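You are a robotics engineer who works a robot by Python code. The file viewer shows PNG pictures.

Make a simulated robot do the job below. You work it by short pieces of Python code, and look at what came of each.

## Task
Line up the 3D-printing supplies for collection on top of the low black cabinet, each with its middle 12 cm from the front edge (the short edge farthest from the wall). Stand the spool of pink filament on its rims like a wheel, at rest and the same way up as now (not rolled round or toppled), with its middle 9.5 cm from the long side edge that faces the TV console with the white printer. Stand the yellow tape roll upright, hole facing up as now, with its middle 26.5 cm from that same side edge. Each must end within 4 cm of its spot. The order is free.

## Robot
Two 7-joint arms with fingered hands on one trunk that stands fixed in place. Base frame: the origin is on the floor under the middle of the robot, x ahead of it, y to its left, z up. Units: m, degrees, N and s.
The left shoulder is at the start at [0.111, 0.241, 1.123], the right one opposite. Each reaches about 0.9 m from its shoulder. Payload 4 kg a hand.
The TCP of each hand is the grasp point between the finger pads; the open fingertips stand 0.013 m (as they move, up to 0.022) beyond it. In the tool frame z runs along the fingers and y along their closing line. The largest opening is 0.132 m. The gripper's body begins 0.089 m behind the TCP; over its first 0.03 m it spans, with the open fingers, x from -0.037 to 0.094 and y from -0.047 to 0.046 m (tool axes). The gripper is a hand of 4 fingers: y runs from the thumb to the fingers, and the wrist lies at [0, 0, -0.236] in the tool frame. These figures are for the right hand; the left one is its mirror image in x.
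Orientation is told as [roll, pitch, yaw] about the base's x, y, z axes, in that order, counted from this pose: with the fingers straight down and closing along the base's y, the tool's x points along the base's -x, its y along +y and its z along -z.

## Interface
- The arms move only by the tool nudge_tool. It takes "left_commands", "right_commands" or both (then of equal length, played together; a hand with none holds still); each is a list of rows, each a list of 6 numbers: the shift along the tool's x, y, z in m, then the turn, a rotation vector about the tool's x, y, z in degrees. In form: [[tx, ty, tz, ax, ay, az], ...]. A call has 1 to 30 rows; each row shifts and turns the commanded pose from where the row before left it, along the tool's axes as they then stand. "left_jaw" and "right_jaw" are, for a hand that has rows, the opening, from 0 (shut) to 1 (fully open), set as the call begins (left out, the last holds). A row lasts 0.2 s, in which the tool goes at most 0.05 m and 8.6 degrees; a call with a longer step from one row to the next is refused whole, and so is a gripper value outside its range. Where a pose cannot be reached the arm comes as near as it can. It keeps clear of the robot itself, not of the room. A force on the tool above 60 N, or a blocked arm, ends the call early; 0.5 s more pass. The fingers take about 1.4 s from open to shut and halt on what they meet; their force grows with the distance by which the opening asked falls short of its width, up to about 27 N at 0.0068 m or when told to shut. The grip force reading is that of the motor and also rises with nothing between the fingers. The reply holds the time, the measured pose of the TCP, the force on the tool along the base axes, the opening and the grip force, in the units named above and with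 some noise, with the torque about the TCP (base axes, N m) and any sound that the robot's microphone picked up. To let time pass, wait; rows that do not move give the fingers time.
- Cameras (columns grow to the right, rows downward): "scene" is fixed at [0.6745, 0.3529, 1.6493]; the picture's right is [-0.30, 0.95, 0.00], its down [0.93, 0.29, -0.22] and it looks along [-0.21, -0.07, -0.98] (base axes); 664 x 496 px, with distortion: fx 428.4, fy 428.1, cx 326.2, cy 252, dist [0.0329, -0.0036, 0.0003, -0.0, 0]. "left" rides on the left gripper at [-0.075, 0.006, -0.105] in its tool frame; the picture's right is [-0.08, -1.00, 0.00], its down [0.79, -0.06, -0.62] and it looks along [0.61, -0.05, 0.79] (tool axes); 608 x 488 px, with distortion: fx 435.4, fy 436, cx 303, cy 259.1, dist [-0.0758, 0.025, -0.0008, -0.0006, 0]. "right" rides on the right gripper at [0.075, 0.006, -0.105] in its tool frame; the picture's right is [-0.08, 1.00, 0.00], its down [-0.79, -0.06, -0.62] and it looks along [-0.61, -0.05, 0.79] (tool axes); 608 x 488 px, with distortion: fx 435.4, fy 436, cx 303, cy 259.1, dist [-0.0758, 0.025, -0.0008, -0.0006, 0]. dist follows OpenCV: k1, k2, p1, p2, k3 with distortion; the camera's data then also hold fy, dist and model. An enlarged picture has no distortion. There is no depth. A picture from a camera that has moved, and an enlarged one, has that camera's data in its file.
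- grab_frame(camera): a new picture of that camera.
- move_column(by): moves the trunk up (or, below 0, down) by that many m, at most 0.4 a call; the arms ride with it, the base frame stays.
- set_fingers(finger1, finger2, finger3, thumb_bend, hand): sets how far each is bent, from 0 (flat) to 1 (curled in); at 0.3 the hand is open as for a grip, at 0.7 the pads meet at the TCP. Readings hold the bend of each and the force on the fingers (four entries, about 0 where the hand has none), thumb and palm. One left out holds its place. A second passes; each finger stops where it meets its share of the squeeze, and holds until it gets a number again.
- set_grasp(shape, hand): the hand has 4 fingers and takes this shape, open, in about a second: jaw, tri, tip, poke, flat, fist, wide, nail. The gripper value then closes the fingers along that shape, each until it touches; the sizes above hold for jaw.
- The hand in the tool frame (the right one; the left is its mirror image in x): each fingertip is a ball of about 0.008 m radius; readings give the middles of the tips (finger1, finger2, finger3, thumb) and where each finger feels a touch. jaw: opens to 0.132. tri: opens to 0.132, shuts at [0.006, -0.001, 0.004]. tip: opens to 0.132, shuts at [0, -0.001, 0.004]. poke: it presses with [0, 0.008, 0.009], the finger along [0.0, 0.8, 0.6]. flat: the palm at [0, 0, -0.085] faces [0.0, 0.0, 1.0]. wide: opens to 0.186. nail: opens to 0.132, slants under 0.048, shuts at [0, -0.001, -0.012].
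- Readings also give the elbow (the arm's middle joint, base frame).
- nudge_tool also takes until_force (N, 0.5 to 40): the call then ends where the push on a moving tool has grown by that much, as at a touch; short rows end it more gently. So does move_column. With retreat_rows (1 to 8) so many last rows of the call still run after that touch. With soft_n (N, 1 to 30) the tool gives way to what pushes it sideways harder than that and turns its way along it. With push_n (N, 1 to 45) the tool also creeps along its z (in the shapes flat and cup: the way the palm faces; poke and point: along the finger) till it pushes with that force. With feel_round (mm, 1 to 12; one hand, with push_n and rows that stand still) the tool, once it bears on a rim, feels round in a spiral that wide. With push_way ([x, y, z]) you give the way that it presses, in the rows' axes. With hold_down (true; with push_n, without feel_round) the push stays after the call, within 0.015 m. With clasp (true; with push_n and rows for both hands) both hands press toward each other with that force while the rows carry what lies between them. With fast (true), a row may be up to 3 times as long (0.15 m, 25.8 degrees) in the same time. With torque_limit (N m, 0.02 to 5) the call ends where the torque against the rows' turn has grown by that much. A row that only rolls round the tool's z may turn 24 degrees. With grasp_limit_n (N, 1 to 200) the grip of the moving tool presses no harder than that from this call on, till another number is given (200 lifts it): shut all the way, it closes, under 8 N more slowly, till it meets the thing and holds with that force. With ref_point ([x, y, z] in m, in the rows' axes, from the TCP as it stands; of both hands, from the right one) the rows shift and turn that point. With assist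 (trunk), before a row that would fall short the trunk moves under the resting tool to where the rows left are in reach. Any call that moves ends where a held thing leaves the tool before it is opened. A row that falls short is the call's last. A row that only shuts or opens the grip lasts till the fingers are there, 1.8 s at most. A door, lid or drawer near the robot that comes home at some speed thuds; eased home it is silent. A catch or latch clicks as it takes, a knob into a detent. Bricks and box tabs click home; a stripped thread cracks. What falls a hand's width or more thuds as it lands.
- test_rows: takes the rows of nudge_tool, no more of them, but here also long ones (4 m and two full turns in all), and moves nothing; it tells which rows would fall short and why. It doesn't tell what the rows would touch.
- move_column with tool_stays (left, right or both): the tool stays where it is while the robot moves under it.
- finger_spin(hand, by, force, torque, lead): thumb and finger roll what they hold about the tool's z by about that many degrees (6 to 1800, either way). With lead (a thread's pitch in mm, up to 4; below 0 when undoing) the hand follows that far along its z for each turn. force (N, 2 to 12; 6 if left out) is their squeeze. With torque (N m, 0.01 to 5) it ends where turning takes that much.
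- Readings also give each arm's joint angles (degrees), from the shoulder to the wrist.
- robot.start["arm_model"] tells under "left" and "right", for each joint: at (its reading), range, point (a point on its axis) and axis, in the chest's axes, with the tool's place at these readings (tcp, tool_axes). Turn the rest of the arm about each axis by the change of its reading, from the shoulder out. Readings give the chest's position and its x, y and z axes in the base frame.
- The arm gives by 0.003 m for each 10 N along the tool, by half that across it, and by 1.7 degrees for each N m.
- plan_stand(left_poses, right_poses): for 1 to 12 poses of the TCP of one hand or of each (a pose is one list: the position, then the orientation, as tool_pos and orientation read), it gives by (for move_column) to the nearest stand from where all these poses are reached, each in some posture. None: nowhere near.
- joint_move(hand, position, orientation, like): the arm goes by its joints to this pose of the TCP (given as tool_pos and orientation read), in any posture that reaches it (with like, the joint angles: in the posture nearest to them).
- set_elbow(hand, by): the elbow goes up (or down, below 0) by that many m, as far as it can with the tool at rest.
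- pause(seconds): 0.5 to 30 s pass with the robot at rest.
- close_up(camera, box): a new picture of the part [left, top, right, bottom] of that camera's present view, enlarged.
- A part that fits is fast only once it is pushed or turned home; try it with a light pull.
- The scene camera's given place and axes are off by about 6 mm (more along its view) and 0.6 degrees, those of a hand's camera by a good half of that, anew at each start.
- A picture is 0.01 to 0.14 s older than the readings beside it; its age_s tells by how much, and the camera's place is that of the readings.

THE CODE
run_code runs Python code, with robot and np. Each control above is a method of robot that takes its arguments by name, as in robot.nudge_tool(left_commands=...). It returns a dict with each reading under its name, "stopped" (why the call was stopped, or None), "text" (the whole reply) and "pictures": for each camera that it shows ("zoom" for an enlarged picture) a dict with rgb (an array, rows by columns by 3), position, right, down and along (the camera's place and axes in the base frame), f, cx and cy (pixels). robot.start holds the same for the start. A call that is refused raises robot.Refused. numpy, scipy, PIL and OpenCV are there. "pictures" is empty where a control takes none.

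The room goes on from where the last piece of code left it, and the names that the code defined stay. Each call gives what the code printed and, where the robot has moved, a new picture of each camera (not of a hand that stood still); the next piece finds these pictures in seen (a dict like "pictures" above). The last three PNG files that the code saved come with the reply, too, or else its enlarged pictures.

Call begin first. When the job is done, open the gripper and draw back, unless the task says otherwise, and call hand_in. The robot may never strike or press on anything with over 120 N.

Request:
begin()

```text
The code runs in /workdir/runs/start0.
time: 0.0
left_tool_pos: [0.3678, 0.3827, 0.9615]
left_orientation: [0.0, 0.0, 0.0]
left_ft_force: [0.2, 0.8, 1.1]
left_torque: [0.04, -0.02, 0.01]
left_grip_width: 0.1319
left_grip_force: 0.0
left_shape: jaw
left_bend: [0.3, 0.3, 0.3, 0.3]
left_finger forces: [0.0, 0.1, 0.0, 0.1, 0.0, 0.1]
left_fingertips: [[-0.0237, 0.0735, 0.0048], [-0.0001, 0.0741, 0.0051], [0.0232, 0.0751, 0.0041], [0.0002, -0.0759, 0.0038]]
left_joint angles: [169.6, -14.1, -41.3, 136.3, 41.5, -41.3, 20.5]
left_elbow: [0.2732, 0.1777, 1.4205]
right_tool_pos: [0.5258, 0.0767, 0.8823]
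right_orientation: [0.0, -0.1, 0.0]
right_ft_force: [0.2, 0.1, -0.8]
right_torque: [0.02, -0.02, -0.02]
right_grip_width: 0.1318
right_grip_force: 0.1
right_shape: jaw
right_bend: [0.3, 0.3, 0.3, 0.3]
right_finger forces: [0.1, 0.1, 0.1, 0.1, 0.0, 0.0]
right_fingertips: [[0.0235, 0.0744, 0.0044], [0.0, 0.0735, 0.0044], [-0.0231, 0.0737, 0.0048], [-0.0001, -0.0741, 0.004]]
right_joint angles: [137.7, -9.9, 47.4, 86.7, -43.0, -53.0, -23.4]
right_elbow: [0.399, -0.1614, 1.2922]
trunk travel left (down, up): [-0.138, 0.213]
chest position: [0.0921, 0.0002, 1.1275]
chest axes: [[0.9712, 0.0, -0.2384], [0.0, 1.0, 0.0], [0.2384, 0.0, 0.9712]]
at 0 s; pictures: scene, right, left
```

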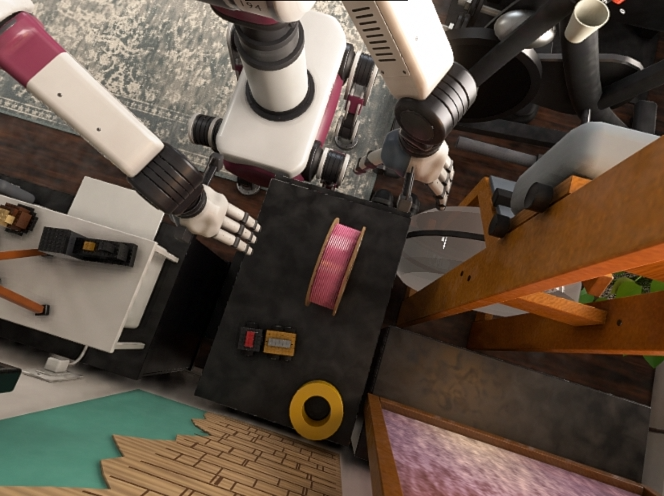

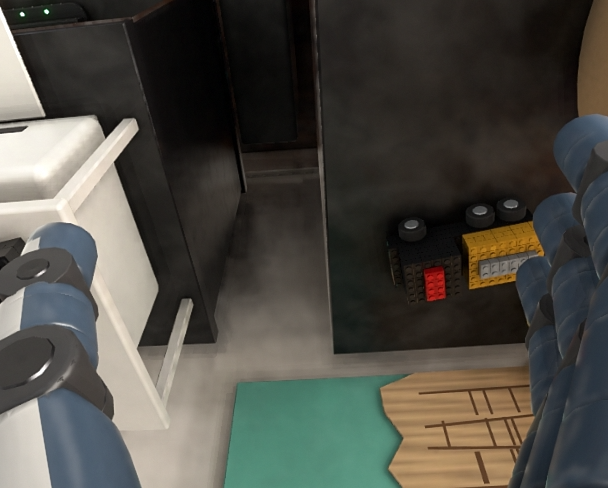

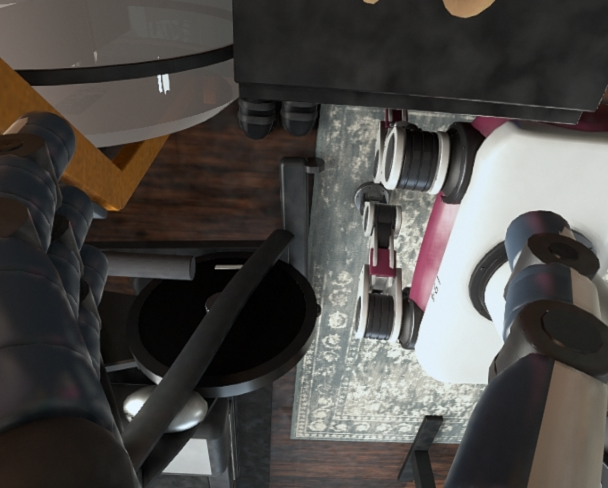

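```python
from PIL import Image
for k,v in robot.start.items():
    if k!='pictures': print(k, v if k!='text' else '')
for k,p in robot.start['pictures'].items():
    print(k,{a:b for a,b in p.items() if a!='rgb'})
z1=robot.close_up(camera='scene',box=[180,160,440,460])
z2=robot.close_up(camera='scene',box=[285,205,385,325])
z3=robot.close_up(camera='scene',box=[265,365,375,465])
for i,z in enumerate([z1,z2,z3]):
    p=z['pictures']['zoom']; print({a:b for a,b in p.items() if a!='rgb'}, p['rgb'].shape)
    Image.fromarray(p['rgb']).save(f'z{i}.png')
```

```text
stopped None
text 
time 0.0
left_tool_pos [0.3678, 0.3827, 0.9615]
left_orientation [0.0, 0.0, 0.0]
left_ft_force [0.2, 0.8, 1.1]
left_torque [0.04, -0.02, 0.01]
left_grip_width 0.1319
left_grip_force 0.0
left_shape jaw
left_bend [0.3, 0.3, 0.3, 0.3]
left_finger forces [0.0, 0.1, 0.0, 0.1, 0.0, 0.1]
left_fingertips [[-0.0237, 0.0735, 0.0048], [-0.0001, 0.0741, 0.0051], [0.0232, 0.0751, 0.0041], [0.0002, -0.0759, 0.0038]]
left_joint angles [169.6, -14.1, -41.3, 136.3, 41.5, -41.3, 20.5]
left_elbow [0.2732, 0.1777, 1.4205]
right_tool_pos [0.5258, 0.0767, 0.8823]
right_orientation [0.0, -0.1, 0.0]
right_ft_force [0.2, 0.1, -0.8]
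right_torque [0.02, -0.02, -0.02]
right_grip_width 0.1318
right_grip_force 0.1
right_shape jaw
right_bend [0.3, 0.3, 0.3, 0.3]
right_finger forces [0.1, 0.1, 0.1, 0.1, 0.0, 0.0]
right_fingertips [[0.0235, 0.0744, 0.0044], [0.0, 0.0735, 0.0044], [-0.0231, 0.0737, 0.0048], [-0.0001, -0.0741, 0.004]]
right_joint angles [137.7, -9.9, 47.4, 86.7, -43.0, -53.0, -23.4]
right_elbow [0.399, -0.1614, 1.2922]
trunk travel left (down, up) [-0.138, 0.213]
chest position [0.0921, 0.0002, 1.1275]
chest axes [[0.9712, 0.0, -0.2384], [0.0, 1.0, 0.0], [0.2384, 0.0, 0.9712]]
arm_model {'left': {'at': [169.6, -14.08, -41.31, 136.31, 41.5, -41.3, 20.5], 'range': [[-66.0, 170.0], [-23.0, 147.0], [-147.0, 147.0], [2.0, 144.0], [-164.0, 164.0], [-115.0, 115.0], [-172.0, 172.0]], 'point': [[0.02, 0.1702, 0.0], [0.02, 0.2412, 0.0], [0.038, 0.2161, 0.0982], [0.1035, 0.1772, 0.3281], [0.165, 0.2488, 0.2803], [0.2519, 0.382, 0.135], [0.265, 0.382, 0.0816]], 'axis': [[0.0, -1.0, 0.0], [-0.9836, 0.0, 0.1806], [-0.1751, 0.2433, -0.954], [-0.6163, 0.7285, 0.299], [-0.4037, -0.6183, 0.6744], [0.9096, -0.3502, 0.2234], [-0.2385, 0.0, 0.9711]], 'slides': [False, False, False, False, False, False, False], 'tcp': [0.3083, 0.382, -0.0945], 'tool_axes': [[-0.9711, 0.0001, -0.2385], [0.0001, 1.0, 0.0], [0.2385, 0.0, -0.9711]]}, 'right': {'at': [137.74, -9.95, 47.36, 86.74, -43.02, -53.05, -23.45], 'range': [[-66.0, 170.0], [-23.0, 147.0], [-147.0, 147.0], [2.0, 144.0], [-164.0, 164.0], [-115.0, 115.0], [-172.0, 172.0]], 'point': [[0.02, -0.1702, 0.0], [0.02, -0.2412, 0.0], [0.0882, -0.2234, 0.0751], [0.26, -0.1599, 0.2335], [0.3253, -0.0815, 0.2052], [0.4229, 0.0764, 0.0959], [0.436, 0.0764, 0.0425]], 'axis': [[0.0, -1.0, 0.0], [0.7402, 0.0, -0.6724], [0.6623, 0.1728, 0.729], [-0.6232, 0.6672, 0.408], [0.4529,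 0.7332, -0.5072], [0.8906, -0.3983, 0.2196], [0.2395, 0.0003, -0.9709]], 'slides': [False, False, False, False, False, False, False], 'tcp': [0.4795, 0.0765, -0.1336], 'tool_axes': [[-0.9709, 0.0004, -0.2395], [0.0004, 1.0, 0.0004], [0.2395, 0.0003, -0.9709]]}}
scene {'position': array([0.6745, 0.3529, 1.6493]), 'right': array([-0.3007,  0.9537,  0.    ]), 'down': array([ 0.9305,  0.2934, -0.2194]), 'along': array([-0.2092, -0.066 , -0.9756]), 'f': 428.4, 'cx': 326.2, 'cy': 252.0, 'fy': 428.1, 'dist': array([ 0.0329, -0.0036,  0.0003, -0.    ,  0.    ]), 'model': 'radial', 'age_s': 0.034}
right {'position': array([0.4514, 0.0823, 0.9887]), 'right': array([ 7.77e-02,  9.97e-01, -3.00e-04]), 'down': array([ 0.7843, -0.061 ,  0.6173]), 'along': array([ 0.6155, -0.0482, -0.7867]), 'f': 435.4, 'cx': 303.0, 'cy': 259.1, 'fy': 436.0, 'dist': array([-0.0758,  0.025 , -0.0008, -0.0006,  0.    ]), 'model': 'radial', 'age_s': 0.017}
left {'position': array([0.4433, 0.3869, 1.0669]), 'right': array([ 0.0787, -0.9969, -0.    ]), 'down': array([-0.7855, -0.062 ,  0.6158]), 'along': array([-0.6139, -0.0484, -0.7879]), 'f': 435.4, 'cx': 303.0, 'cy': 259.1, 'fy': 436.0, 'dist': array([-0.0758,  0.025 , -0.0008, -0.0006,  0.    ]), 'model': 'radial', 'age_s': 0.017}
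{'position': array([0.6745, 0.3529, 1.6493]), 'right': array([-0.3007,  0.9537,  0.    ]), 'down': array([ 0.9305,  0.2934, -0.2194]), 'along': array([-0.2092, -0.066 , -0.9756]), 'f': 714.9, 'cx': 358.6, 'cy': 153.3, 'age_s': 0.034} (498, 664, 3)
{'position': array([0.6745, 0.3529, 1.6493]), 'right': array([-0.3007,  0.9537,  0.    ]), 'down': array([ 0.9305,  0.2934, -0.2194]), 'along': array([-0.2092, -0.066 , -0.9756]), 'f': 1778.5, 'cx': 295.4, 'cy': 194.9, 'age_s': 0.034} (498, 664, 3)
{'position': array([0.6745, 0.3529, 1.6493]), 'right': array([-0.3007,  0.9537,  0.    ]), 'down': array([ 0.9305,  0.2934, -0.2194]), 'along': array([-0.2092, -0.066 , -0.9756]), 'f': 2161.5, 'cx': 362.9, 'cy': -568.7, 'age_s': 0.034} (498, 664, 3)
at 0 s; pictures: z0.png, z1.png, z2.png
```

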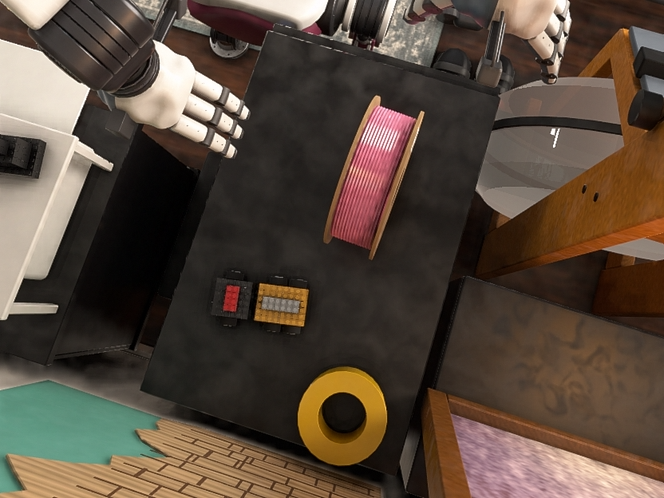

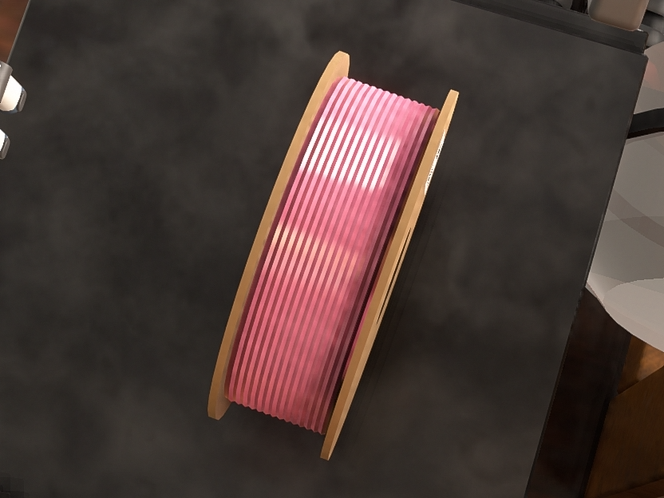

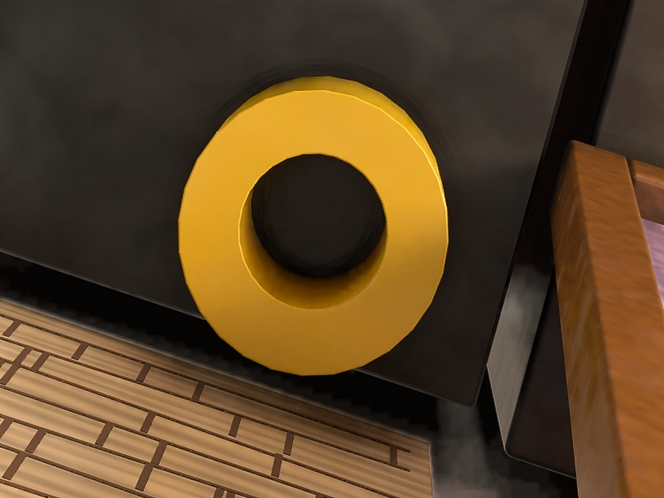

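```python
import cv2
from scipy.spatial.transform import Rotation as Rot
np.set_printoptions(precision=4,suppress=True)
def ray(p,u,v):
    f=p['f']; fy=p.get('fy',f)
    K=np.array([[f,0,p['cx']],[0,fy,p['cy']],[0,0,1.]])
    d=p.get('dist',None)
    if d is None: x,y=(u-p['cx'])/f,(v-p['cy'])/fy
    else: x,y=cv2.undistortPoints(np.array([[[u,v]]],float),K,np.array(d,float))[0,0]
    r=np.array(p['right'])*x+np.array(p['down'])*y+np.array(p['along'])
    return np.array(p['position'],float), r/np.linalg.norm(r)
def onz(p,u,v,z):
    o,r=ray(p,u,v); return o+r*(z-o[2])/r[2]
def tri(*obs):
    A=np.zeros((3,3));b=np.zeros(3);R=[]
    for p,u,v in obs:
        o,r=ray(p,u,v);M=np.eye(3)-np.outer(r,r);A+=M;b+=M@o;R.append((o,M))
    x=np.linalg.solve(A,b)
    return x,[round(float(np.linalg.norm(M@(x-o))),4) for o,M in R]
def proj(p,X):
    X=np.atleast_2d(X)-np.array(p['position'])
    c=np.stack([X@p['right'],X@p['down'],X@p['along']],1)
    f=p['f']; fy=p.get('fy',f)
    K=np.array([[f,0,p['cx']],[0,fy,p['cy']],[0,0,1.]])
    d=p.get('dist',None); d=np.zeros(5) if d is None else np.array(d,float)
    return cv2.projectPoints(c,np.zeros(3),np.zeros(3),K,d)[0][:,0]
S0=robot.start['pictures']
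zs=[z['pictures']['zoom'] for z in (z1,z2,z3)]
print('back right',tri((zs[0],141,390),(S0['right'],333,353)))
print('front left',tri((zs[0],499,96),(S0['left'],234,82)))
print('front right',tri((zs[0],268,31),(S0['left'],598,112)))
a=robot.close_up(camera='left',box=[200,0,608,200])['pictures']['zoom']
b=robot.close_up(camera='scene',box=[255,165,425,250])['pictures']['zoom']
c=robot.close_up(camera='right',box=[300,170,608,400])['pictures']['zoom']
def save(p,n,g=1.0):
    im=(255*(p['rgb']/255.)**g).astype(np.uint8); Image.fromarray(im).save(n)
save(a,'a.png',.6);save(b,'b.png',.6);save(c,'c.png',.6)
```

```text
back right (array([0.8593, 0.0954, 0.6471]), [0.0098, 0.0098])
front left (array([0.3122, 0.4509, 0.6279]), [0.0068, 0.0068])
front right (array([0.3351, 0.1092, 0.6847]), [0.0002, 0.0002])
at 0 s; pictures: a.png, b.png, c.png
```

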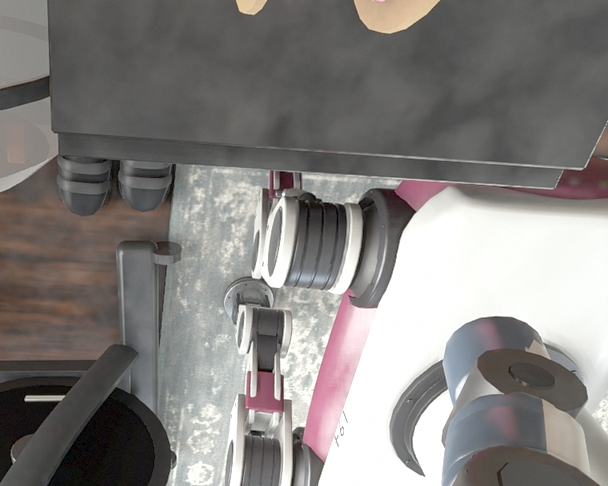

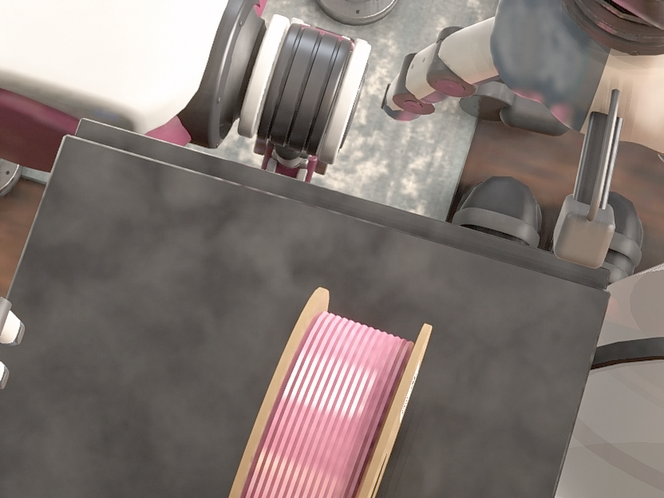

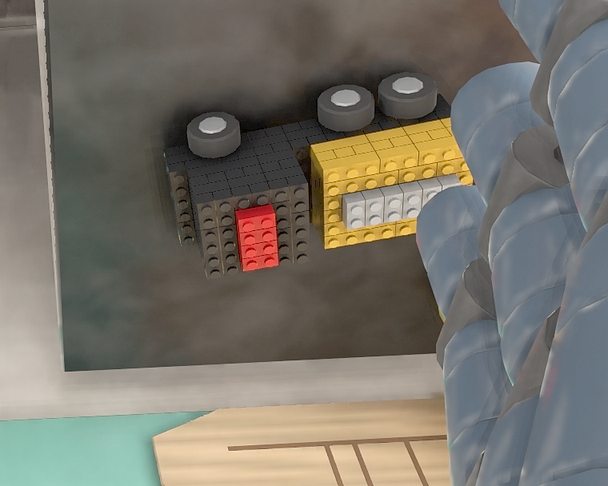

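```python
print('front right',tri((b,65,135),(a,586,168)))
print('front left',tri((b,610,293),(a,52,131)))
print('lip right',tri((b,81,119),(a,557,187)))
print('back right',tri((zs[0],141,390),(c,65,371)))
for z in (0.62,0.65,0.68):
    print(z,'FR',onz(b,65,135,z),onz(a,586,168,z))
    print(z,'FL',onz(b,610,293,z),onz(a,52,131,z))
    print(z,'BR',onz(zs[0],141,390,z),onz(c,65,371,z))
    print(z,'BL',onz(zs[2],474,404,z))
    print('tape top',onz(zs[2],313,232,z+0.05),onz(zs[2],179,232,z+0.05),onz(zs[2],448,232,z+0.05))
    print('spool',[onz(zs[1],u,v,z+.1) for u,v in [(343,52),(456,91),(213,418),(326,459)]])
```

```text
front right (array([0.3342, 0.1078, 0.681 ]), [0.0012, 0.0012])
front left (array([0.3039, 0.4554, 0.5974]), [0.0079, 0.0079])
lip right (array([0.3166, 0.1104, 0.6672]), [0.0015, 0.0015])
back right (array([0.8589, 0.0962, 0.6487]), [0.0093, 0.0093])
0.62 FR [0.3114 0.0921 0.62  ] [0.3183 0.0642 0.62  ]
0.62 FL [0.3085 0.4604 0.62  ] [0.3137 0.445  0.62  ]
0.62 BR [0.8615 0.0984 0.62  ] [0.899  0.0881 0.62  ]
0.62 BL [0.8604 0.4631 0.62  ]
tape top [0.8065 0.3721 0.67  ] [0.8238 0.3173 0.67  ] [0.7891 0.4272 0.67  ]
spool [array([0.3912, 0.2908, 0.72  ]), array([0.3939, 0.3558, 0.72  ]), array([0.6017, 0.2849, 0.72  ]), array([0.6043, 0.3473, 0.72  ])]
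0.65 FR [0.322  0.0997 0.65  ] [0.3267 0.0859 0.65  ]
0.65 FL [0.3191 0.4573 0.65  ] [0.3224 0.4411 0.65  ]
0.65 BR [0.856  0.1059 0.65  ] [0.8626 0.0876 0.65  ]
0.65 BL [0.855  0.4599 0.65  ]
tape top [0.8024 0.3715 0.7   ] [0.8192 0.3184 0.7   ] [0.7856 0.425  0.7   ]
spool [array([0.4004, 0.2928, 0.75  ]), array([0.403 , 0.3557, 0.75  ]), array([0.6041, 0.2871, 0.75  ]), array([0.6065, 0.3475, 0.75  ])]
0.68 FR [0.3326 0.1073 0.68  ] [0.3351 0.1076 0.68  ]
0.68 FL [0.3298 0.4542 0.68  ] [0.3311 0.4372 0.68  ]
0.68 BR [0.8506 0.1133 0.68  ] [0.8262 0.0871 0.68  ]
0.68 BL [0.8496 0.4567 0.68  ]
tape top [0.7984 0.3709 0.73  ] [0.8146 0.3195 0.73  ] [0.7821 0.4227 0.73  ]
spool [array([0.4095, 0.2948, 0.78  ]), array([0.412 , 0.3556, 0.78  ]), array([0.6064, 0.2893, 0.78  ]), array([0.6088, 0.3477, 0.78  ])]
at 0 s; pictures: none, as the robot has not moved
```

```python
print('printer',tri((zs[0],111,166),(S0['right'],135,122)),tri((zs[0],57,309),(S0['right'],188,301)))
R0=np.diag([-1.,1,-1])
def Rof(o): return Rot.from_euler('xyz',o,degrees=True).as_matrix()@R0
def oof(R): return Rot.from_matrix(R@R0).as_euler('xyz',degrees=True)
last=dict(robot.start)
def upd(r):
    for k,v in r.items():
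        if k not in('pictures',): last[k]=v
    return r
def pose(h): return np.array(last[h+'_tool_pos'],float),Rof(last[h+'_orientation'])
def rows_to(p0,Ra,p1,Rb,step=0.03,ang=6,ease=False):
    rv=Rot.from_matrix(Ra.T@Rb).as_rotvec()
    n=int(max(1,np.ceil(np.linalg.norm(p1-p0)/step),np.ceil(np.degrees(np.linalg.norm(rv))/ang)))
    if ease:
        n=int(np.ceil(n*1.58)); s=(1-np.cos(np.linspace(0,np.pi,n+1)))/2
    else: s=np.linspace(0,1,n+1)
    rows=[]
    for i in range(n):
        Ri=Ra@Rot.from_rotvec(rv*s[i]).as_matrix(); ds=s[i+1]-s[i]
        rows.append([float(x) for x in list(Ri.T@((p1-p0)*ds))+list(np.degrees(rv*ds))])
    return rows
def show(h,r=None):
    r=r or last
    print('t',r['time'],'stopped',r.get('stopped'),{k[len(h)+1:]:r[k] for k in r if k.startswith(h+'_') and k[len(h)+1:] in('tool_pos','orientation','ft_force','torque','grip_width','grip_force','finger forces','joint angles','elbow')})
    extra=[l for l in r['text'].split('\n') if l and not l.startswith(('left_','right_','time','chest'))]
    print('  ',extra)
def goto(h,p,o=None,step=0.03,ang=6,ease=False,**kw):
    p0,Ra=pose(h); Rb=Ra if o is None else Rof(o)
    rows=rows_to(p0,Ra,np.array(p,float),Rb,step,ang,ease)
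    for i in range(0,len(rows),30):
        r=upd(robot.nudge_tool(**{h+'_commands':rows[i:i+30]},**kw))
        if r['stopped']: break
    show(h,r); return r
def test(h,way):
    p0,Ra=pose(h); rows=[]
    for p,o in way:
        p=np.array(p,float);Rb=Rof(o)
        rows+=rows_to(p0,Ra,p,Rb,0.1,30); p0,Ra=p,Rb
    r=robot.test_rows(**{h+'_commands':rows}); print(len(rows),r['text']); return r
test('right',[([0.5,0.03,0.95],[0,0,0]),([0.5,0.03,0.95],[0,0,90])])
test('left',[([0.503,0.31,0.96],[0,0,0]),([0.503,0.31,0.80],[0,0,0]),([0.445,0.183,0.83],[0,0,0])])
test('left',[([0.503,0.31,0.96],[0,0,0]),([0.72,0.35,0.82],[0,-30,0]),([0.80,0.36,0.685],[0,-30,0])])
for pit in (0,-15,-30,-45):
    print(pit,robot.plan_stand(left_poses=[[0.80,0.36,0.685,0,pit,0],[0.445,0.353,0.685,0,pit,0]])['text'])
```

```text
printer (array([ 0.5798, -0.0709,  0.6093]), [0.008, 0.008]) (array([ 0.7965, -0.0703,  0.611 ]), [0.012, 0.012])
4 every row is in reach
right fingertips at the last pose, as now bent (base frame): [[0.426, 0.007, 0.946], [0.426, 0.03, 0.946], [0.426, 0.053, 0.946], [0.575, 0.03, 0.947]]
6 left hand would fall short: row 6 (row 6: the arm would meet the robot's body; short by 0.012 m and 0.0 degrees; another posture of the arm reaches the last pose; with assist the robot looks for a place from which the rows are in reach)
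left fingertips at the last pose, as now bent (base frame): [[0.469, 0.256, 0.825], [0.446, 0.256, 0.825], [0.423, 0.256, 0.825], [0.446, 0.106, 0.826]]
7 every row is in reach
left fingertips at the last pose, as now bent (base frame): [[0.823, 0.433, 0.692], [0.804, 0.433, 0.681], [0.784, 0.433, 0.669], [0.803, 0.283, 0.682]]
0 by: None
-15 by: None
-30 by: 0.0
-45 by: 0.0
at 0 s; pictures: scene
```

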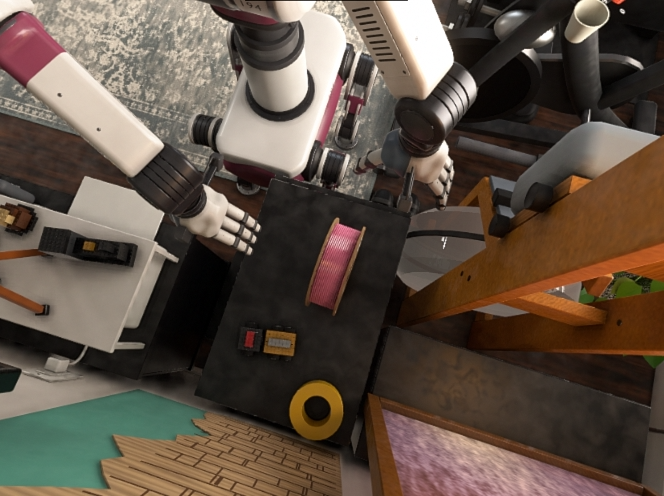

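```python
goto('right',[0.5,0.03,0.95],[0,0,0])
r=goto('right',[0.5,0.03,0.95],[0,0,90])
V1=robot.grab_frame(camera='right')['pictures']['right']
```

```text
t 1.1 stopped None {'tool_pos': [0.4988, 0.0313, 0.9512], 'orientation': [0.1, -0.1, 0.0], 'ft_force': [0.1, 0.2, -0.5], 'torque': [0.0, 0.02, -0.01], 'grip_width': 0.1318, 'grip_force': 0.0, 'finger forces': [0.1, 0.0, 0.0, 0.0, 0.0, 0.0], 'joint angles': [148.2, -1.1, 49.7, 98.3, -40.7, -55.1, -23.9], 'elbow': [0.3684, -0.2116, 1.3454]}
   ["right joints allow a turn about the tool's z of: [90.0, -160.0]", 'trunk travel left (down, up): [-0.138, 0.213]']
t 4.5 stopped None {'tool_pos': [0.5009, 0.0269, 0.9484], 'orientation': [0.2, -0.1, 90.2], 'ft_force': [-0.7, -0.4, 0.2], 'torque': [0.01, 0.04, 0.01], 'grip_width': 0.1318, 'grip_force': 0.0, 'finger forces': [0.1, 0.0, 0.0, 0.0, 0.1, 0.0], 'joint angles': [135.4, 7.2, 63.5, 98.2, -58.9, -66.9, -103.2], 'elbow': [0.4084, -0.2558, 1.2927]}
   ["right joints allow a turn about the tool's z of: [190.0, -70.0]", 'trunk travel left (down, up): [-0.138, 0.213]']
at 5 s; pictures: scene, right
```

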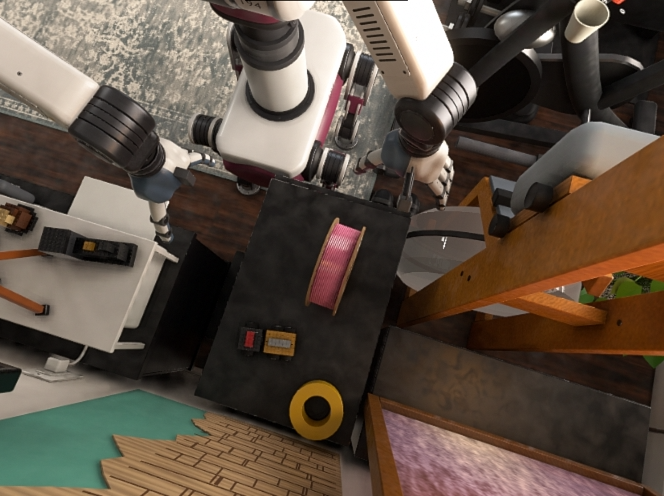

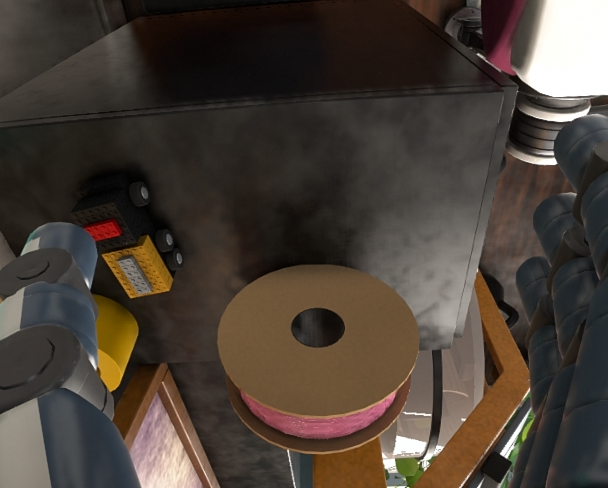

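```python
def cu(cam,box,n=None,g=0.7):
    p=robot.close_up(camera=cam,box=box)['pictures']['zoom']
    if n: save(p,n,g)
    return p
A1=cu('right',[200,250,480,470],'a.png')
A2=cu('right',[420,50,560,160],'b.png')
A3=cu('right',[60,160,240,400],'c.png')
```

```text
at 5 s; pictures: a.png, b.png, c.png
```

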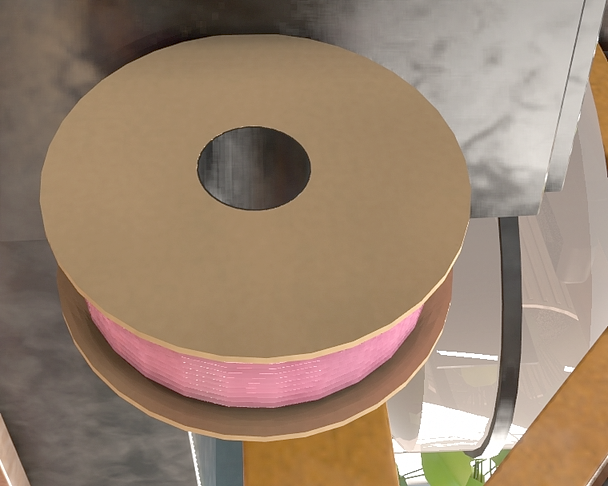

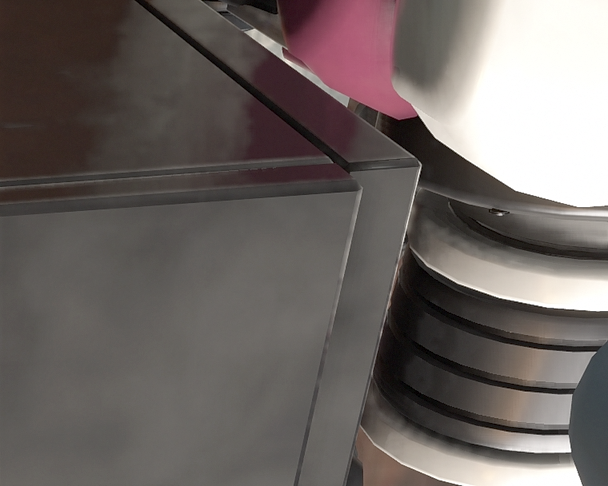

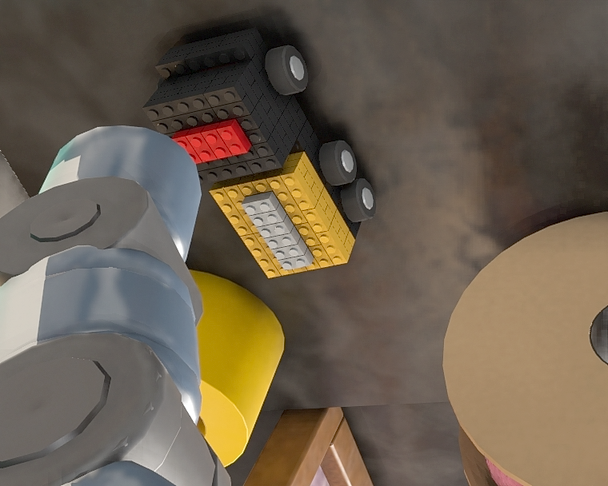

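```python
print('FR r/l',tri((A2,359,190),(a,586,168)))
print('FR r/s',tri((A2,359,190),(b,65,135)))
print('lip r/l',tri((A2,419,166),(a,557,187)))
print('FL r/l',tri((A1,544,192),(a,52,131)))
print('FL r/s',tri((A1,544,192),(b,610,293)))
print('wheel',tri((A3,295,67),(c,213,124)),tri((A3,347,160),(c,344,97)),tri((A3,367,199),(c,405,84)))
print('yellow corner',tri((A3,303,152),(c,311,144)),tri((A3,210,191),(c,325,248)))
for z in (0.65,0.66,0.67):
    print(z,'FR',onz(A2,359,190,z),onz(a,586,168,z),'FL',onz(A1,544,192,z),onz(a,52,131,z),'side',onz(V1,0,127,z),'BR',onz(c,65,371,z),onz(c,48,0,z))
# spool flange circle on plane y=const
def ony(p,u,v,y):
    o,r=ray(p,u,v); return o+r*(y-o[1])/r[1]
pts=[(254,34),(160,46),(75,105),(41,190),(66,280),(130,333),(245,363),(350,345),(420,303),(465,230),(466,165),(420,85),(345,46)]
for y in (0.265,0.275,0.285):
    P=np.array([ony(A1,u,v,y) for u,v in pts])[:,[0,2]]
    s=np.linalg.lstsq(np.c_[2*P,np.ones(len(P))],(P**2).sum(1),rcond=None)[0]; rr=np.sqrt(s[2]+s[0]**2+s[1]**2)
    print(y,s[:2],rr,s[1]-rr,np.std(np.linalg.norm(P-s[:2],axis=1)))
```

```text
FR r/l (array([0.3238, 0.0857, 0.6516]), [0.0033, 0.0033])
FR r/s (array([0.312 , 0.0936, 0.6278]), [0.0021, 0.0021])
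lip r/l (array([0.3042, 0.0869, 0.6346]), [0.0036, 0.0036])
FL r/l (array([0.3148, 0.4433, 0.6319]), [0.0023, 0.0023])
FL r/s (array([0.3067, 0.4607, 0.6171]), [0.0007, 0.0007])
wheel (array([0.6806, 0.1653, 0.6517]), [0.0006, 0.0006]) (array([0.668 , 0.225 , 0.6545]), [0.0008, 0.0008]) (array([0.6625, 0.2517, 0.6562]), [0.0002, 0.0002])
yellow corner (array([0.6843, 0.2082, 0.6684]), [0.0005, 0.0005]) (array([0.7307, 0.2152, 0.6903]), [0.0009, 0.0009])
0.65 FR [0.3195 0.0862 0.65  ] [0.3267 0.0859 0.65  ] FL [0.3203 0.4225 0.65  ] [0.3224 0.4411 0.65  ] side [0.8024 0.0824 0.65  ] BR [0.8626 0.0876 0.65  ] [0.6108 0.0885 0.65  ]
0.66 FR [0.3239 0.0828 0.66  ] [0.3295 0.0931 0.66  ] FL [0.3247 0.4109 0.66  ] [0.3253 0.4398 0.66  ] side [0.7948 0.0791 0.66  ] BR [0.8505 0.0874 0.66  ] [0.6061 0.0883 0.66  ]
0.67 FR [0.3283 0.0795 0.67  ] [0.3323 0.1003 0.67  ] FL [0.3291 0.3992 0.67  ] [0.3282 0.4385 0.67  ] side [0.7872 0.0759 0.67  ] BR [0.8383 0.0873 0.67  ] [0.6014 0.0881 0.67  ]
0.265 [0.506  0.7613] 0.09846223024868478 0.6627914114717666 0.0016350335993476652
0.275 [0.5063 0.7519] 0.10161201368594387 0.6502991341675975 0.0016873379371386901
0.285 [0.5066 0.7426] 0.1047617971231988 0.6378068568634351 0.0017396422749297322
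at 5 s; pictures: none, as the robot has not moved
```

```python
Sc=S0['scene']
for nm,(u,v) in dict(foot=(400,320),foot2=(470,345),upL=(664,150),upR=(664,245),mid=(530,215),hw=(490,178),hw2=(575,177),grey=(515,185),grey2=(600,123),pf=(370,395)).items():
    print(nm,[onz(Sc,u,v,z) for z in (0,0.6,0.9,1.1,1.3)])
print('pic frame corner',tri((A3,341,408),(zs[0],428,390)),tri((A3,284,410),(zs[0],428,390)))
print(robot.plan_stand(left_poses=[[0.506,0.307,0.80,0,0,0],[0.437,0.183,0.80,0,0,0],[0.437,0.183,0.92,0,0,0]])['text'])
print(robot.plan_stand(right_poses=[[0.506,0.307,0.80,0,0,0],[0.506,0.307,0.9,0,0,0],[0.437,0.183,0.80,0,0,0],[0.437,0.183,0.92,0,0,0]])['text'])
test('right',[([0.5,0.03,0.95],[0,0,0]),([0.506,0.307,0.92],[0,0,0]),([0.506,0.307,0.79],[0,0,0]),([0.506,0.307,0.82],[0,0,0]),([0.437,0.183,0.82],[0,0,0]),([0.437,0.183,0.79],[0,0,0])])
for pit in (0,10,20):
    test('left',[([0.506,0.307,0.96],[0,pit,0]),([0.506,0.307,0.79],[0,pit,0]),([0.506,0.307,0.82],[0,pit,0]),([0.437,0.183,0.82],[0,pit,0]),([0.437,0.183,0.79],[0,pit,0]),([0.437,0.183,0.9],[0,pit,0])])
```

```text
foot [array([0.4894, 0.5888, 0.    ]), array([0.5567, 0.503 , 0.6   ]), array([0.5904, 0.4601, 0.9   ]), array([0.6129, 0.4315, 1.1   ]), array([0.6353, 0.4029, 1.3   ])]
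foot2 [array([0.4995, 0.8621, 0.    ]), array([0.5631, 0.6769, 0.6   ]), array([0.595 , 0.5842, 0.9   ]), array([0.6162, 0.5225, 1.1   ]), array([0.6374, 0.4607, 1.3   ])]
upL [array([-0.5019,  1.4285,  0.    ]), array([-0.0739,  1.0372,  0.6   ]), array([0.14  , 0.8416, 0.9   ]), array([0.2827, 0.7111, 1.1   ]), array([0.4254, 0.5807, 1.3   ])]
upR [array([-0.1011,  1.4857,  0.    ]), array([0.181 , 1.0736, 0.6   ]), array([0.3221, 0.8676, 0.9   ]), array([0.4162, 0.7302, 1.1   ]), array([0.5102, 0.5928, 1.3   ])]
mid [array([-0.0687,  0.9721,  0.    ]), array([0.2017, 0.7468, 0.6   ]), array([0.3369, 0.6342, 0.9   ]), array([0.427 , 0.5591, 1.1   ]), array([0.5171, 0.484 , 1.3   ])]
hw [array([-0.1759,  0.7858,  0.    ]), array([0.1335, 0.6283, 0.6   ]), array([0.2882, 0.5496, 0.9   ]), array([0.3913, 0.4971, 1.1   ]), array([0.4944, 0.4446, 1.3   ])]
hw2 [array([-0.281 ,  1.1108,  0.    ]), array([0.0666, 0.8351, 0.6   ]), array([0.2404, 0.6972, 0.9   ]), array([0.3563, 0.6053, 1.1   ]), array([0.4721, 0.5134, 1.3   ])]
grey [array([-0.176 ,  0.8886,  0.    ]), array([0.1334, 0.6937, 0.6   ]), array([0.2881, 0.5963, 0.9   ]), array([0.3912, 0.5313, 1.1   ]), array([0.4944, 0.4664, 1.3   ])]
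grey2 [array([-0.5482,  1.1634,  0.    ]), array([-0.1034,  0.8686,  0.6   ]), array([0.119 , 0.7211, 0.9   ]), array([0.2673, 0.6228, 1.1   ]), array([0.4155, 0.5246, 1.3   ])]
pf [array([0.7841, 0.5553, 0.    ]), array([0.7442, 0.4817, 0.6   ]), array([0.7243, 0.4449, 0.9   ]), array([0.711 , 0.4203, 1.1   ]), array([0.6977, 0.3958, 1.3   ])]
pic frame corner (array([0.7435, 0.4728, 0.6289]), [0.0013, 0.0013]) (array([0.7595, 0.4611, 0.6457]), [0.0209, 0.0209])
by: 0.0
by: None
13 right hand would fall short: row 6, 7, 8, 9, 10, 11, 12 (row 6: the arm would meet the robot's body; short by 0.036 m and 0.0 degrees; the last pose is in reach with the trunk moved by -0.05 m; with assist the robot looks for a place from which the rows are in reach)
right fingertips at the last pose, as now bent (base frame): [[0.415, 0.258, 0.785], [0.438, 0.258, 0.785], [0.461, 0.258, 0.785], [0.438, 0.109, 0.787]]
10 left hand would fall short: row 9 (row 9: the arm would meet the robot's body; short by 0.028 m and 0.0 degrees; another posture of the arm reaches the last pose; with assist the robot looks for a place from which the rows are in reach)
left fingertips at the last pose, as now bent (base frame): [[0.461, 0.256, 0.896], [0.438, 0.256, 0.896], [0.415, 0.256, 0.896], [0.438, 0.106, 0.897]]
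10 every row is in reach
left fingertips at the last pose, as now bent (base frame): [[0.46, 0.256, 0.892], [0.437, 0.256, 0.896], [0.414, 0.256, 0.9], [0.437, 0.106, 0.897]]
10 every row is in reach
left fingertips at the last pose, as now bent (base frame): [[0.458, 0.256, 0.888], [0.436, 0.256, 0.896], [0.415, 0.256, 0.904], [0.437, 0.106, 0.897]]
at 5 s; pictures: scene
```

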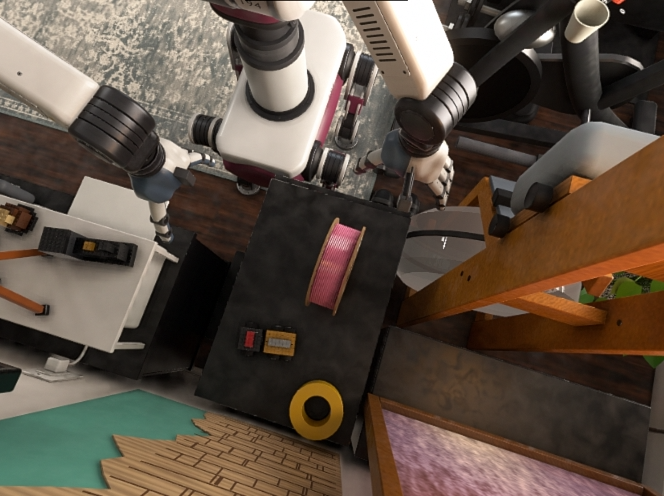

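```python
goto('right',[0.48,-0.14,0.92],[0,0,90])
for pit in (0,):
    test('left',[([0.506,0.307,0.96],[0,pit,0]),([0.506,0.307,0.79],[0,pit,0]),([0.506,0.307,0.82],[0,pit,0]),([0.437,0.183,0.82],[0,pit,0]),([0.437,0.183,0.79],[0,pit,0]),([0.437,0.183,0.9],[0,pit,0])])
goto('left',[0.52,0.307,0.96],[0,0,0],step=0.02)
```

```text
t 6.2 stopped None {'tool_pos': [0.4779, -0.1377, 0.9219], 'orientation': [-0.2, 0.0, 90.1], 'ft_force': [-0.1, 0.7, -0.7], 'torque': [-0.03, -0.01, 0.02], 'grip_width': 0.1318, 'grip_force': 0.1, 'finger forces': [0.0, 0.0, 0.0, 0.0, 0.0, 0.0], 'joint angles': [141.0, 32.6, 53.2, 120.4, -68.8, -63.5, -107.3], 'elbow': [0.3639, -0.4057, 1.2893]}
   ["right joints allow a turn about the tool's z of: [320.0, -70.0]", 'trunk travel left (down, up): [-0.138, 0.213]']
10 every row is in reach
left fingertips at the last pose, as now bent (base frame): [[0.461, 0.256, 0.896], [0.438, 0.256, 0.896], [0.415, 0.256, 0.896], [0.438, 0.106, 0.897]]
t 8.6 stopped None {'tool_pos': [0.5209, 0.3059, 0.9609], 'orientation': [0.1, 0.1, 0.0], 'ft_force': [-0.5, 0.3, -0.1], 'torque': [0.01, 0.02, 0.04], 'grip_width': 0.1319, 'grip_force': 0.0, 'finger forces': [0.0, 0.0, 0.0, 0.1, 0.0, 0.0], 'joint angles': [161.8, -15.5, -24.1, 111.8, 34.6, -48.1, 51.4], 'elbow': [0.3109, 0.1612, 1.389]}
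   ["left joints allow a turn about the tool's z of: [300.0, 0.0]", 'trunk travel left (down, up): [-0.138, 0.213]']
at 9 s; pictures: scene, right, left
```

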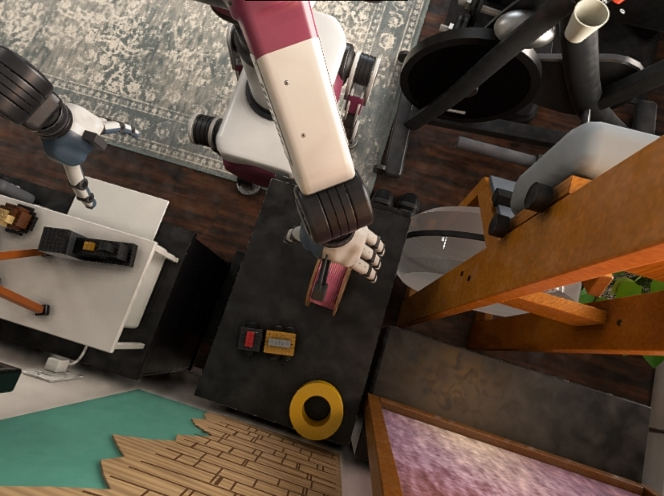

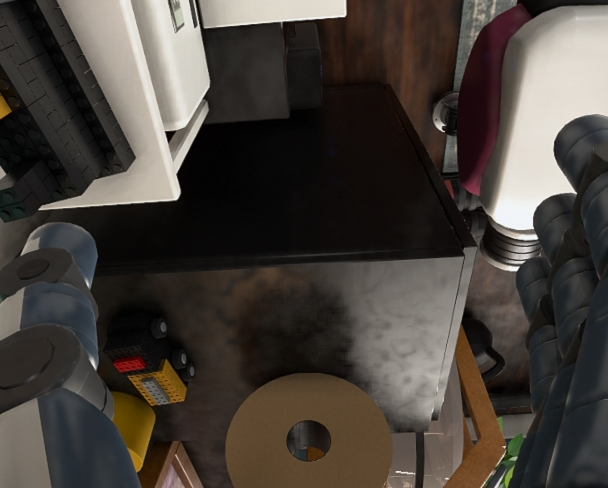

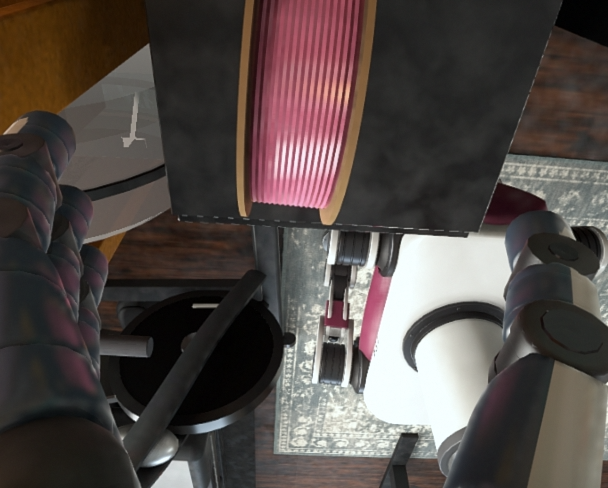

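```python
L1=seen['left']; V2=seen['right']
B1=cu('left',[160,0,400,240],'a.png')
B2=cu('left',[420,170,520,250],'b.png',.5)
B3=cu('left',[140,170,240,250],'c.png',.5)
```

```text
at 9 s; pictures: a.png, b.png, c.png
```

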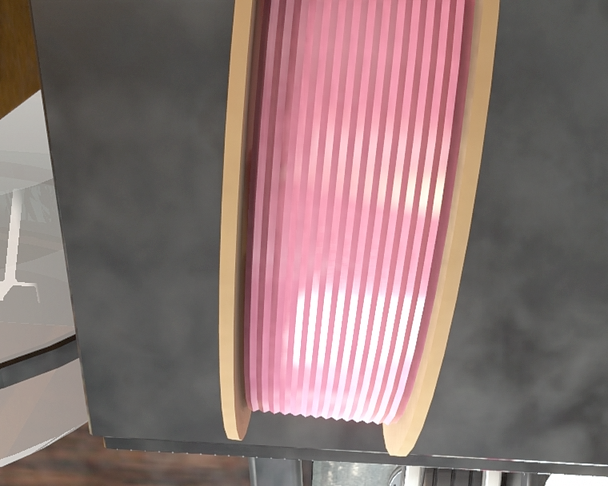

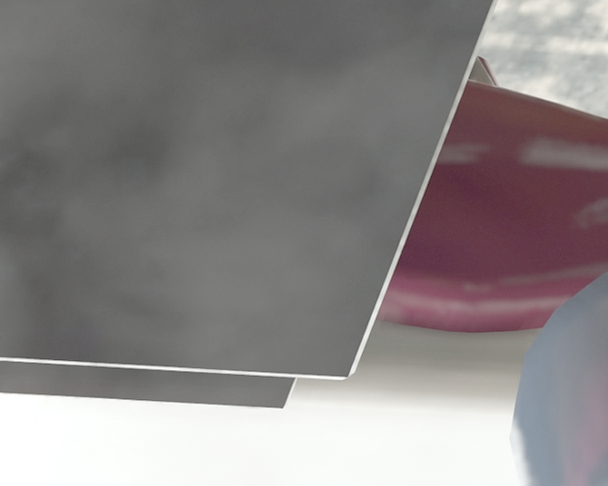

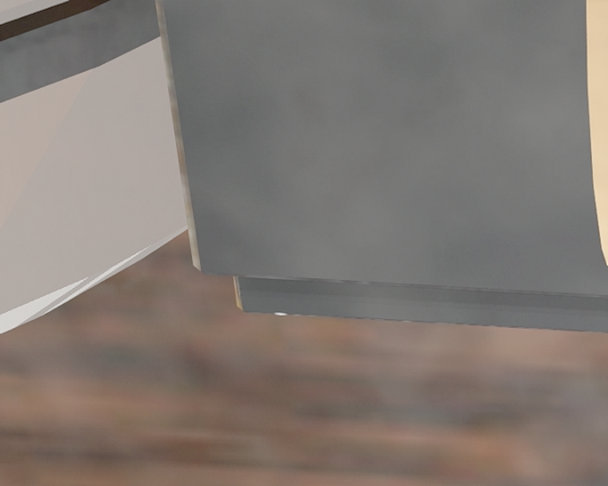

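```python
print('FR l/l',tri((B2,351,378),(a,586,168)))
print('FL l/l',tri((B3,196,271),(a,52,131)))
print('FR r/r',tri((V2,463,258),(A2,359,190)))
print('FL r/r',tri((V2,432,421),(A1,544,192)))
print('FR all',tri((V2,463,258),(A2,359,190),(B2,351,378),(a,586,168)))
print('FL all',tri((V2,432,421),(A1,544,192),(B3,196,271),(a,52,131)))
print('hub',tri((V2,309,441),(V1,318,327)))
def oncyl(p,u,v,cx,cz,R):
    o,r=ray(p,u,v); o2=o[[0,2]]-[cx,cz]; r2=r[[0,2]]
    A=r2@r2;B=2*o2@r2;C=o2@o2-R*R; D=max(0,B*B-4*A*C); return o+r*(-B-np.sqrt(D))/(2*A)
for nm,ps in dict(left=[(234,0),(224,150),(219,300),(223,420)],right=[(499,0),(482,160),(452,305),(418,430)]).items():
    print(nm,[oncyl(B1,u,v,0.506,0.742,0.101) for u,v in ps])
print('sides',onz(L1,147,0,.64),onz(L1,562,0,.64),onz(B2,351,378,.64),onz(B3,196,271,.64))
```

```text
FR l/l (array([0.3249, 0.0814, 0.6451]), [0.0009, 0.0009])
FL l/l (array([0.3195, 0.4411, 0.6418]), [0.0012, 0.0012])
FR r/r (array([0.3244, 0.0826, 0.6606]), [0.0002, 0.0002])
FL r/r (array([0.315 , 0.4354, 0.6393]), [0.0006, 0.0006])
FR all (array([0.3249, 0.0857, 0.6533]), [0.0033, 0.0038, 0.0042, 0.0031])
FL all (array([0.3143, 0.4426, 0.634 ]), [0.002, 0.0016, 0.0004, 0.0034])
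hub (array([0.5044, 0.2706, 0.7565]), [0.0001, 0.0001])
left [array([0.5664, 0.336 , 0.8229]), array([0.5358, 0.337 , 0.8385]), array([0.4977, 0.3384, 0.8427]), array([0.4486, 0.3401, 0.8251])]
right [array([0.571 , 0.2712, 0.8193]), array([0.5382, 0.272 , 0.8377]), array([0.5013, 0.2745, 0.8429]), array([0.4505, 0.2765, 0.8264])]
sides [0.5372 0.4406 0.64  ] [0.5675 0.081  0.64  ] [0.3209 0.0777 0.64  ] [0.3178 0.4406 0.64  ]
at 9 s; pictures: none, as the robot has not moved
```

```python
goto('left',[0.505,0.306,0.90],[0,0,-2.3],step=0.02)
goto('left',[0.505,0.306,0.79],[0,0,-2.3],step=0.015,until_force=4)
```

```text
t 9.8 stopped None {'tool_pos': [0.5047, 0.3055, 0.9008], 'orientation': [0.0, 0.1, -2.2], 'ft_force': [0.5, 0.2, 0.1], 'torque': [0.02, -0.02, 0.02], 'grip_width': 0.1319, 'grip_force': 0.0, 'finger forces': [0.0, 0.0, 0.0, 0.0, 0.1, 0.0], 'joint angles': [157.5, -11.9, -20.5, 116.8, 37.2, -36.9, 46.2], 'elbow': [0.3371, 0.1802, 1.3759]}
   ["left joints allow a turn about the tool's z of: [300.0, -20.0]", 'trunk travel left (down, up): [-0.138, 0.213]']
t 14.7 stopped None {'tool_pos': [0.5063, 0.3071, 0.7895], 'orientation': [0.1, -0.3, -2.2], 'ft_force': [0.3, 0.6, -0.2], 'torque': [0.01, 0.0, -0.04], 'grip_width': 0.1319, 'grip_force': 0.1, 'finger forces': [0.0, 0.0, 0.0, 0.0, 0.0, 0.1], 'joint angles': [143.0, -3.9, -14.3, 114.4, 41.6, -20.5, 41.9], 'elbow': [0.3978, 0.2256, 1.3183]}
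   ["left joints allow a turn about the tool's z of: [310.0, -80.0]", 'trunk travel left (down, up): [-0.138, 0.213]']
at 15 s; pictures: scene, left
```

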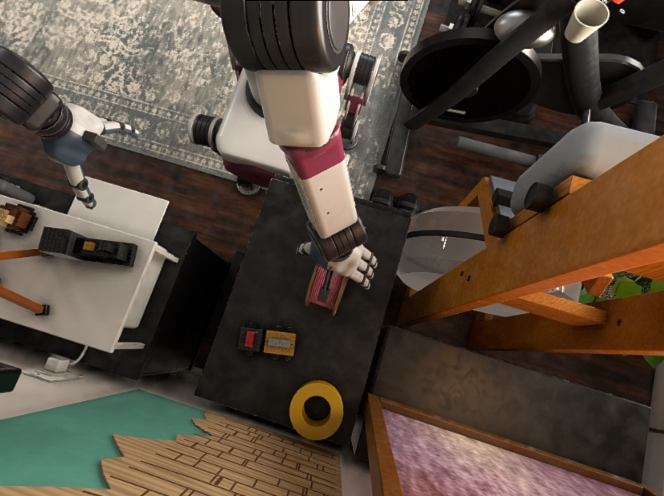

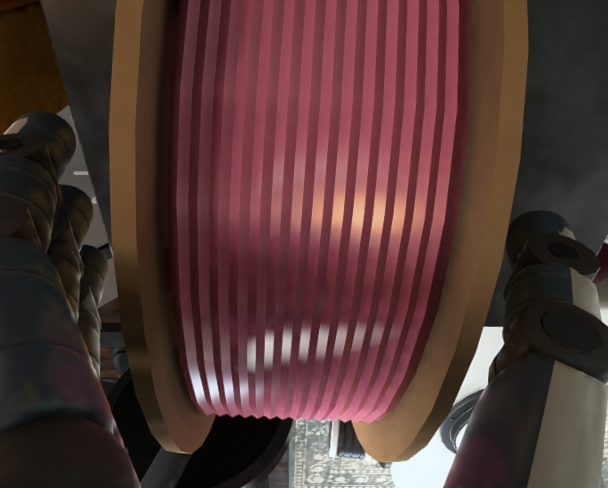

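```python
L2=seen['left']
for nm,ps in dict(left=[(114,0),(109,150),(115,280),(137,390)],right=[(527,0),(520,150),(496,290),(457,400)]).items():
    print(nm,[oncyl(L2,u,v,0.505,0.746,0.101) for u,v in ps])
goto('right',[0.48,-0.10,0.85],[25,0,90])
```

```text
left [array([0.5716, 0.3361, 0.8219]), array([0.5534, 0.3362, 0.8347]), array([0.5347, 0.3367, 0.8425]), array([0.5114, 0.3367, 0.8468])]
right [array([0.5739, 0.2737, 0.8199]), array([0.5553, 0.2744, 0.8336]), array([0.5348, 0.275 , 0.8425]), array([0.5106, 0.2764, 0.8468])]
t 16.4 stopped None {'tool_pos': [0.4813, -0.0991, 0.8493], 'orientation': [25.1, -0.1, 89.8], 'ft_force': [-0.4, 0.9, 0.3], 'torque': [-0.02, -0.01, -0.01], 'grip_width': 0.1318, 'grip_force': 0.0, 'finger forces': [0.0, 0.0, 0.1, 0.0, 0.0, 0.1], 'joint angles': [121.8, 21.3, 55.3, 94.6, -50.2, -74.6, -124.7], 'elbow': [0.4335, -0.3416, 1.2049]}
   ["right joints allow a turn about the tool's z of: [240.0, -50.0]", 'trunk travel left (down, up): [-0.138, 0.213]']
at 16 s; pictures: scene, right
```

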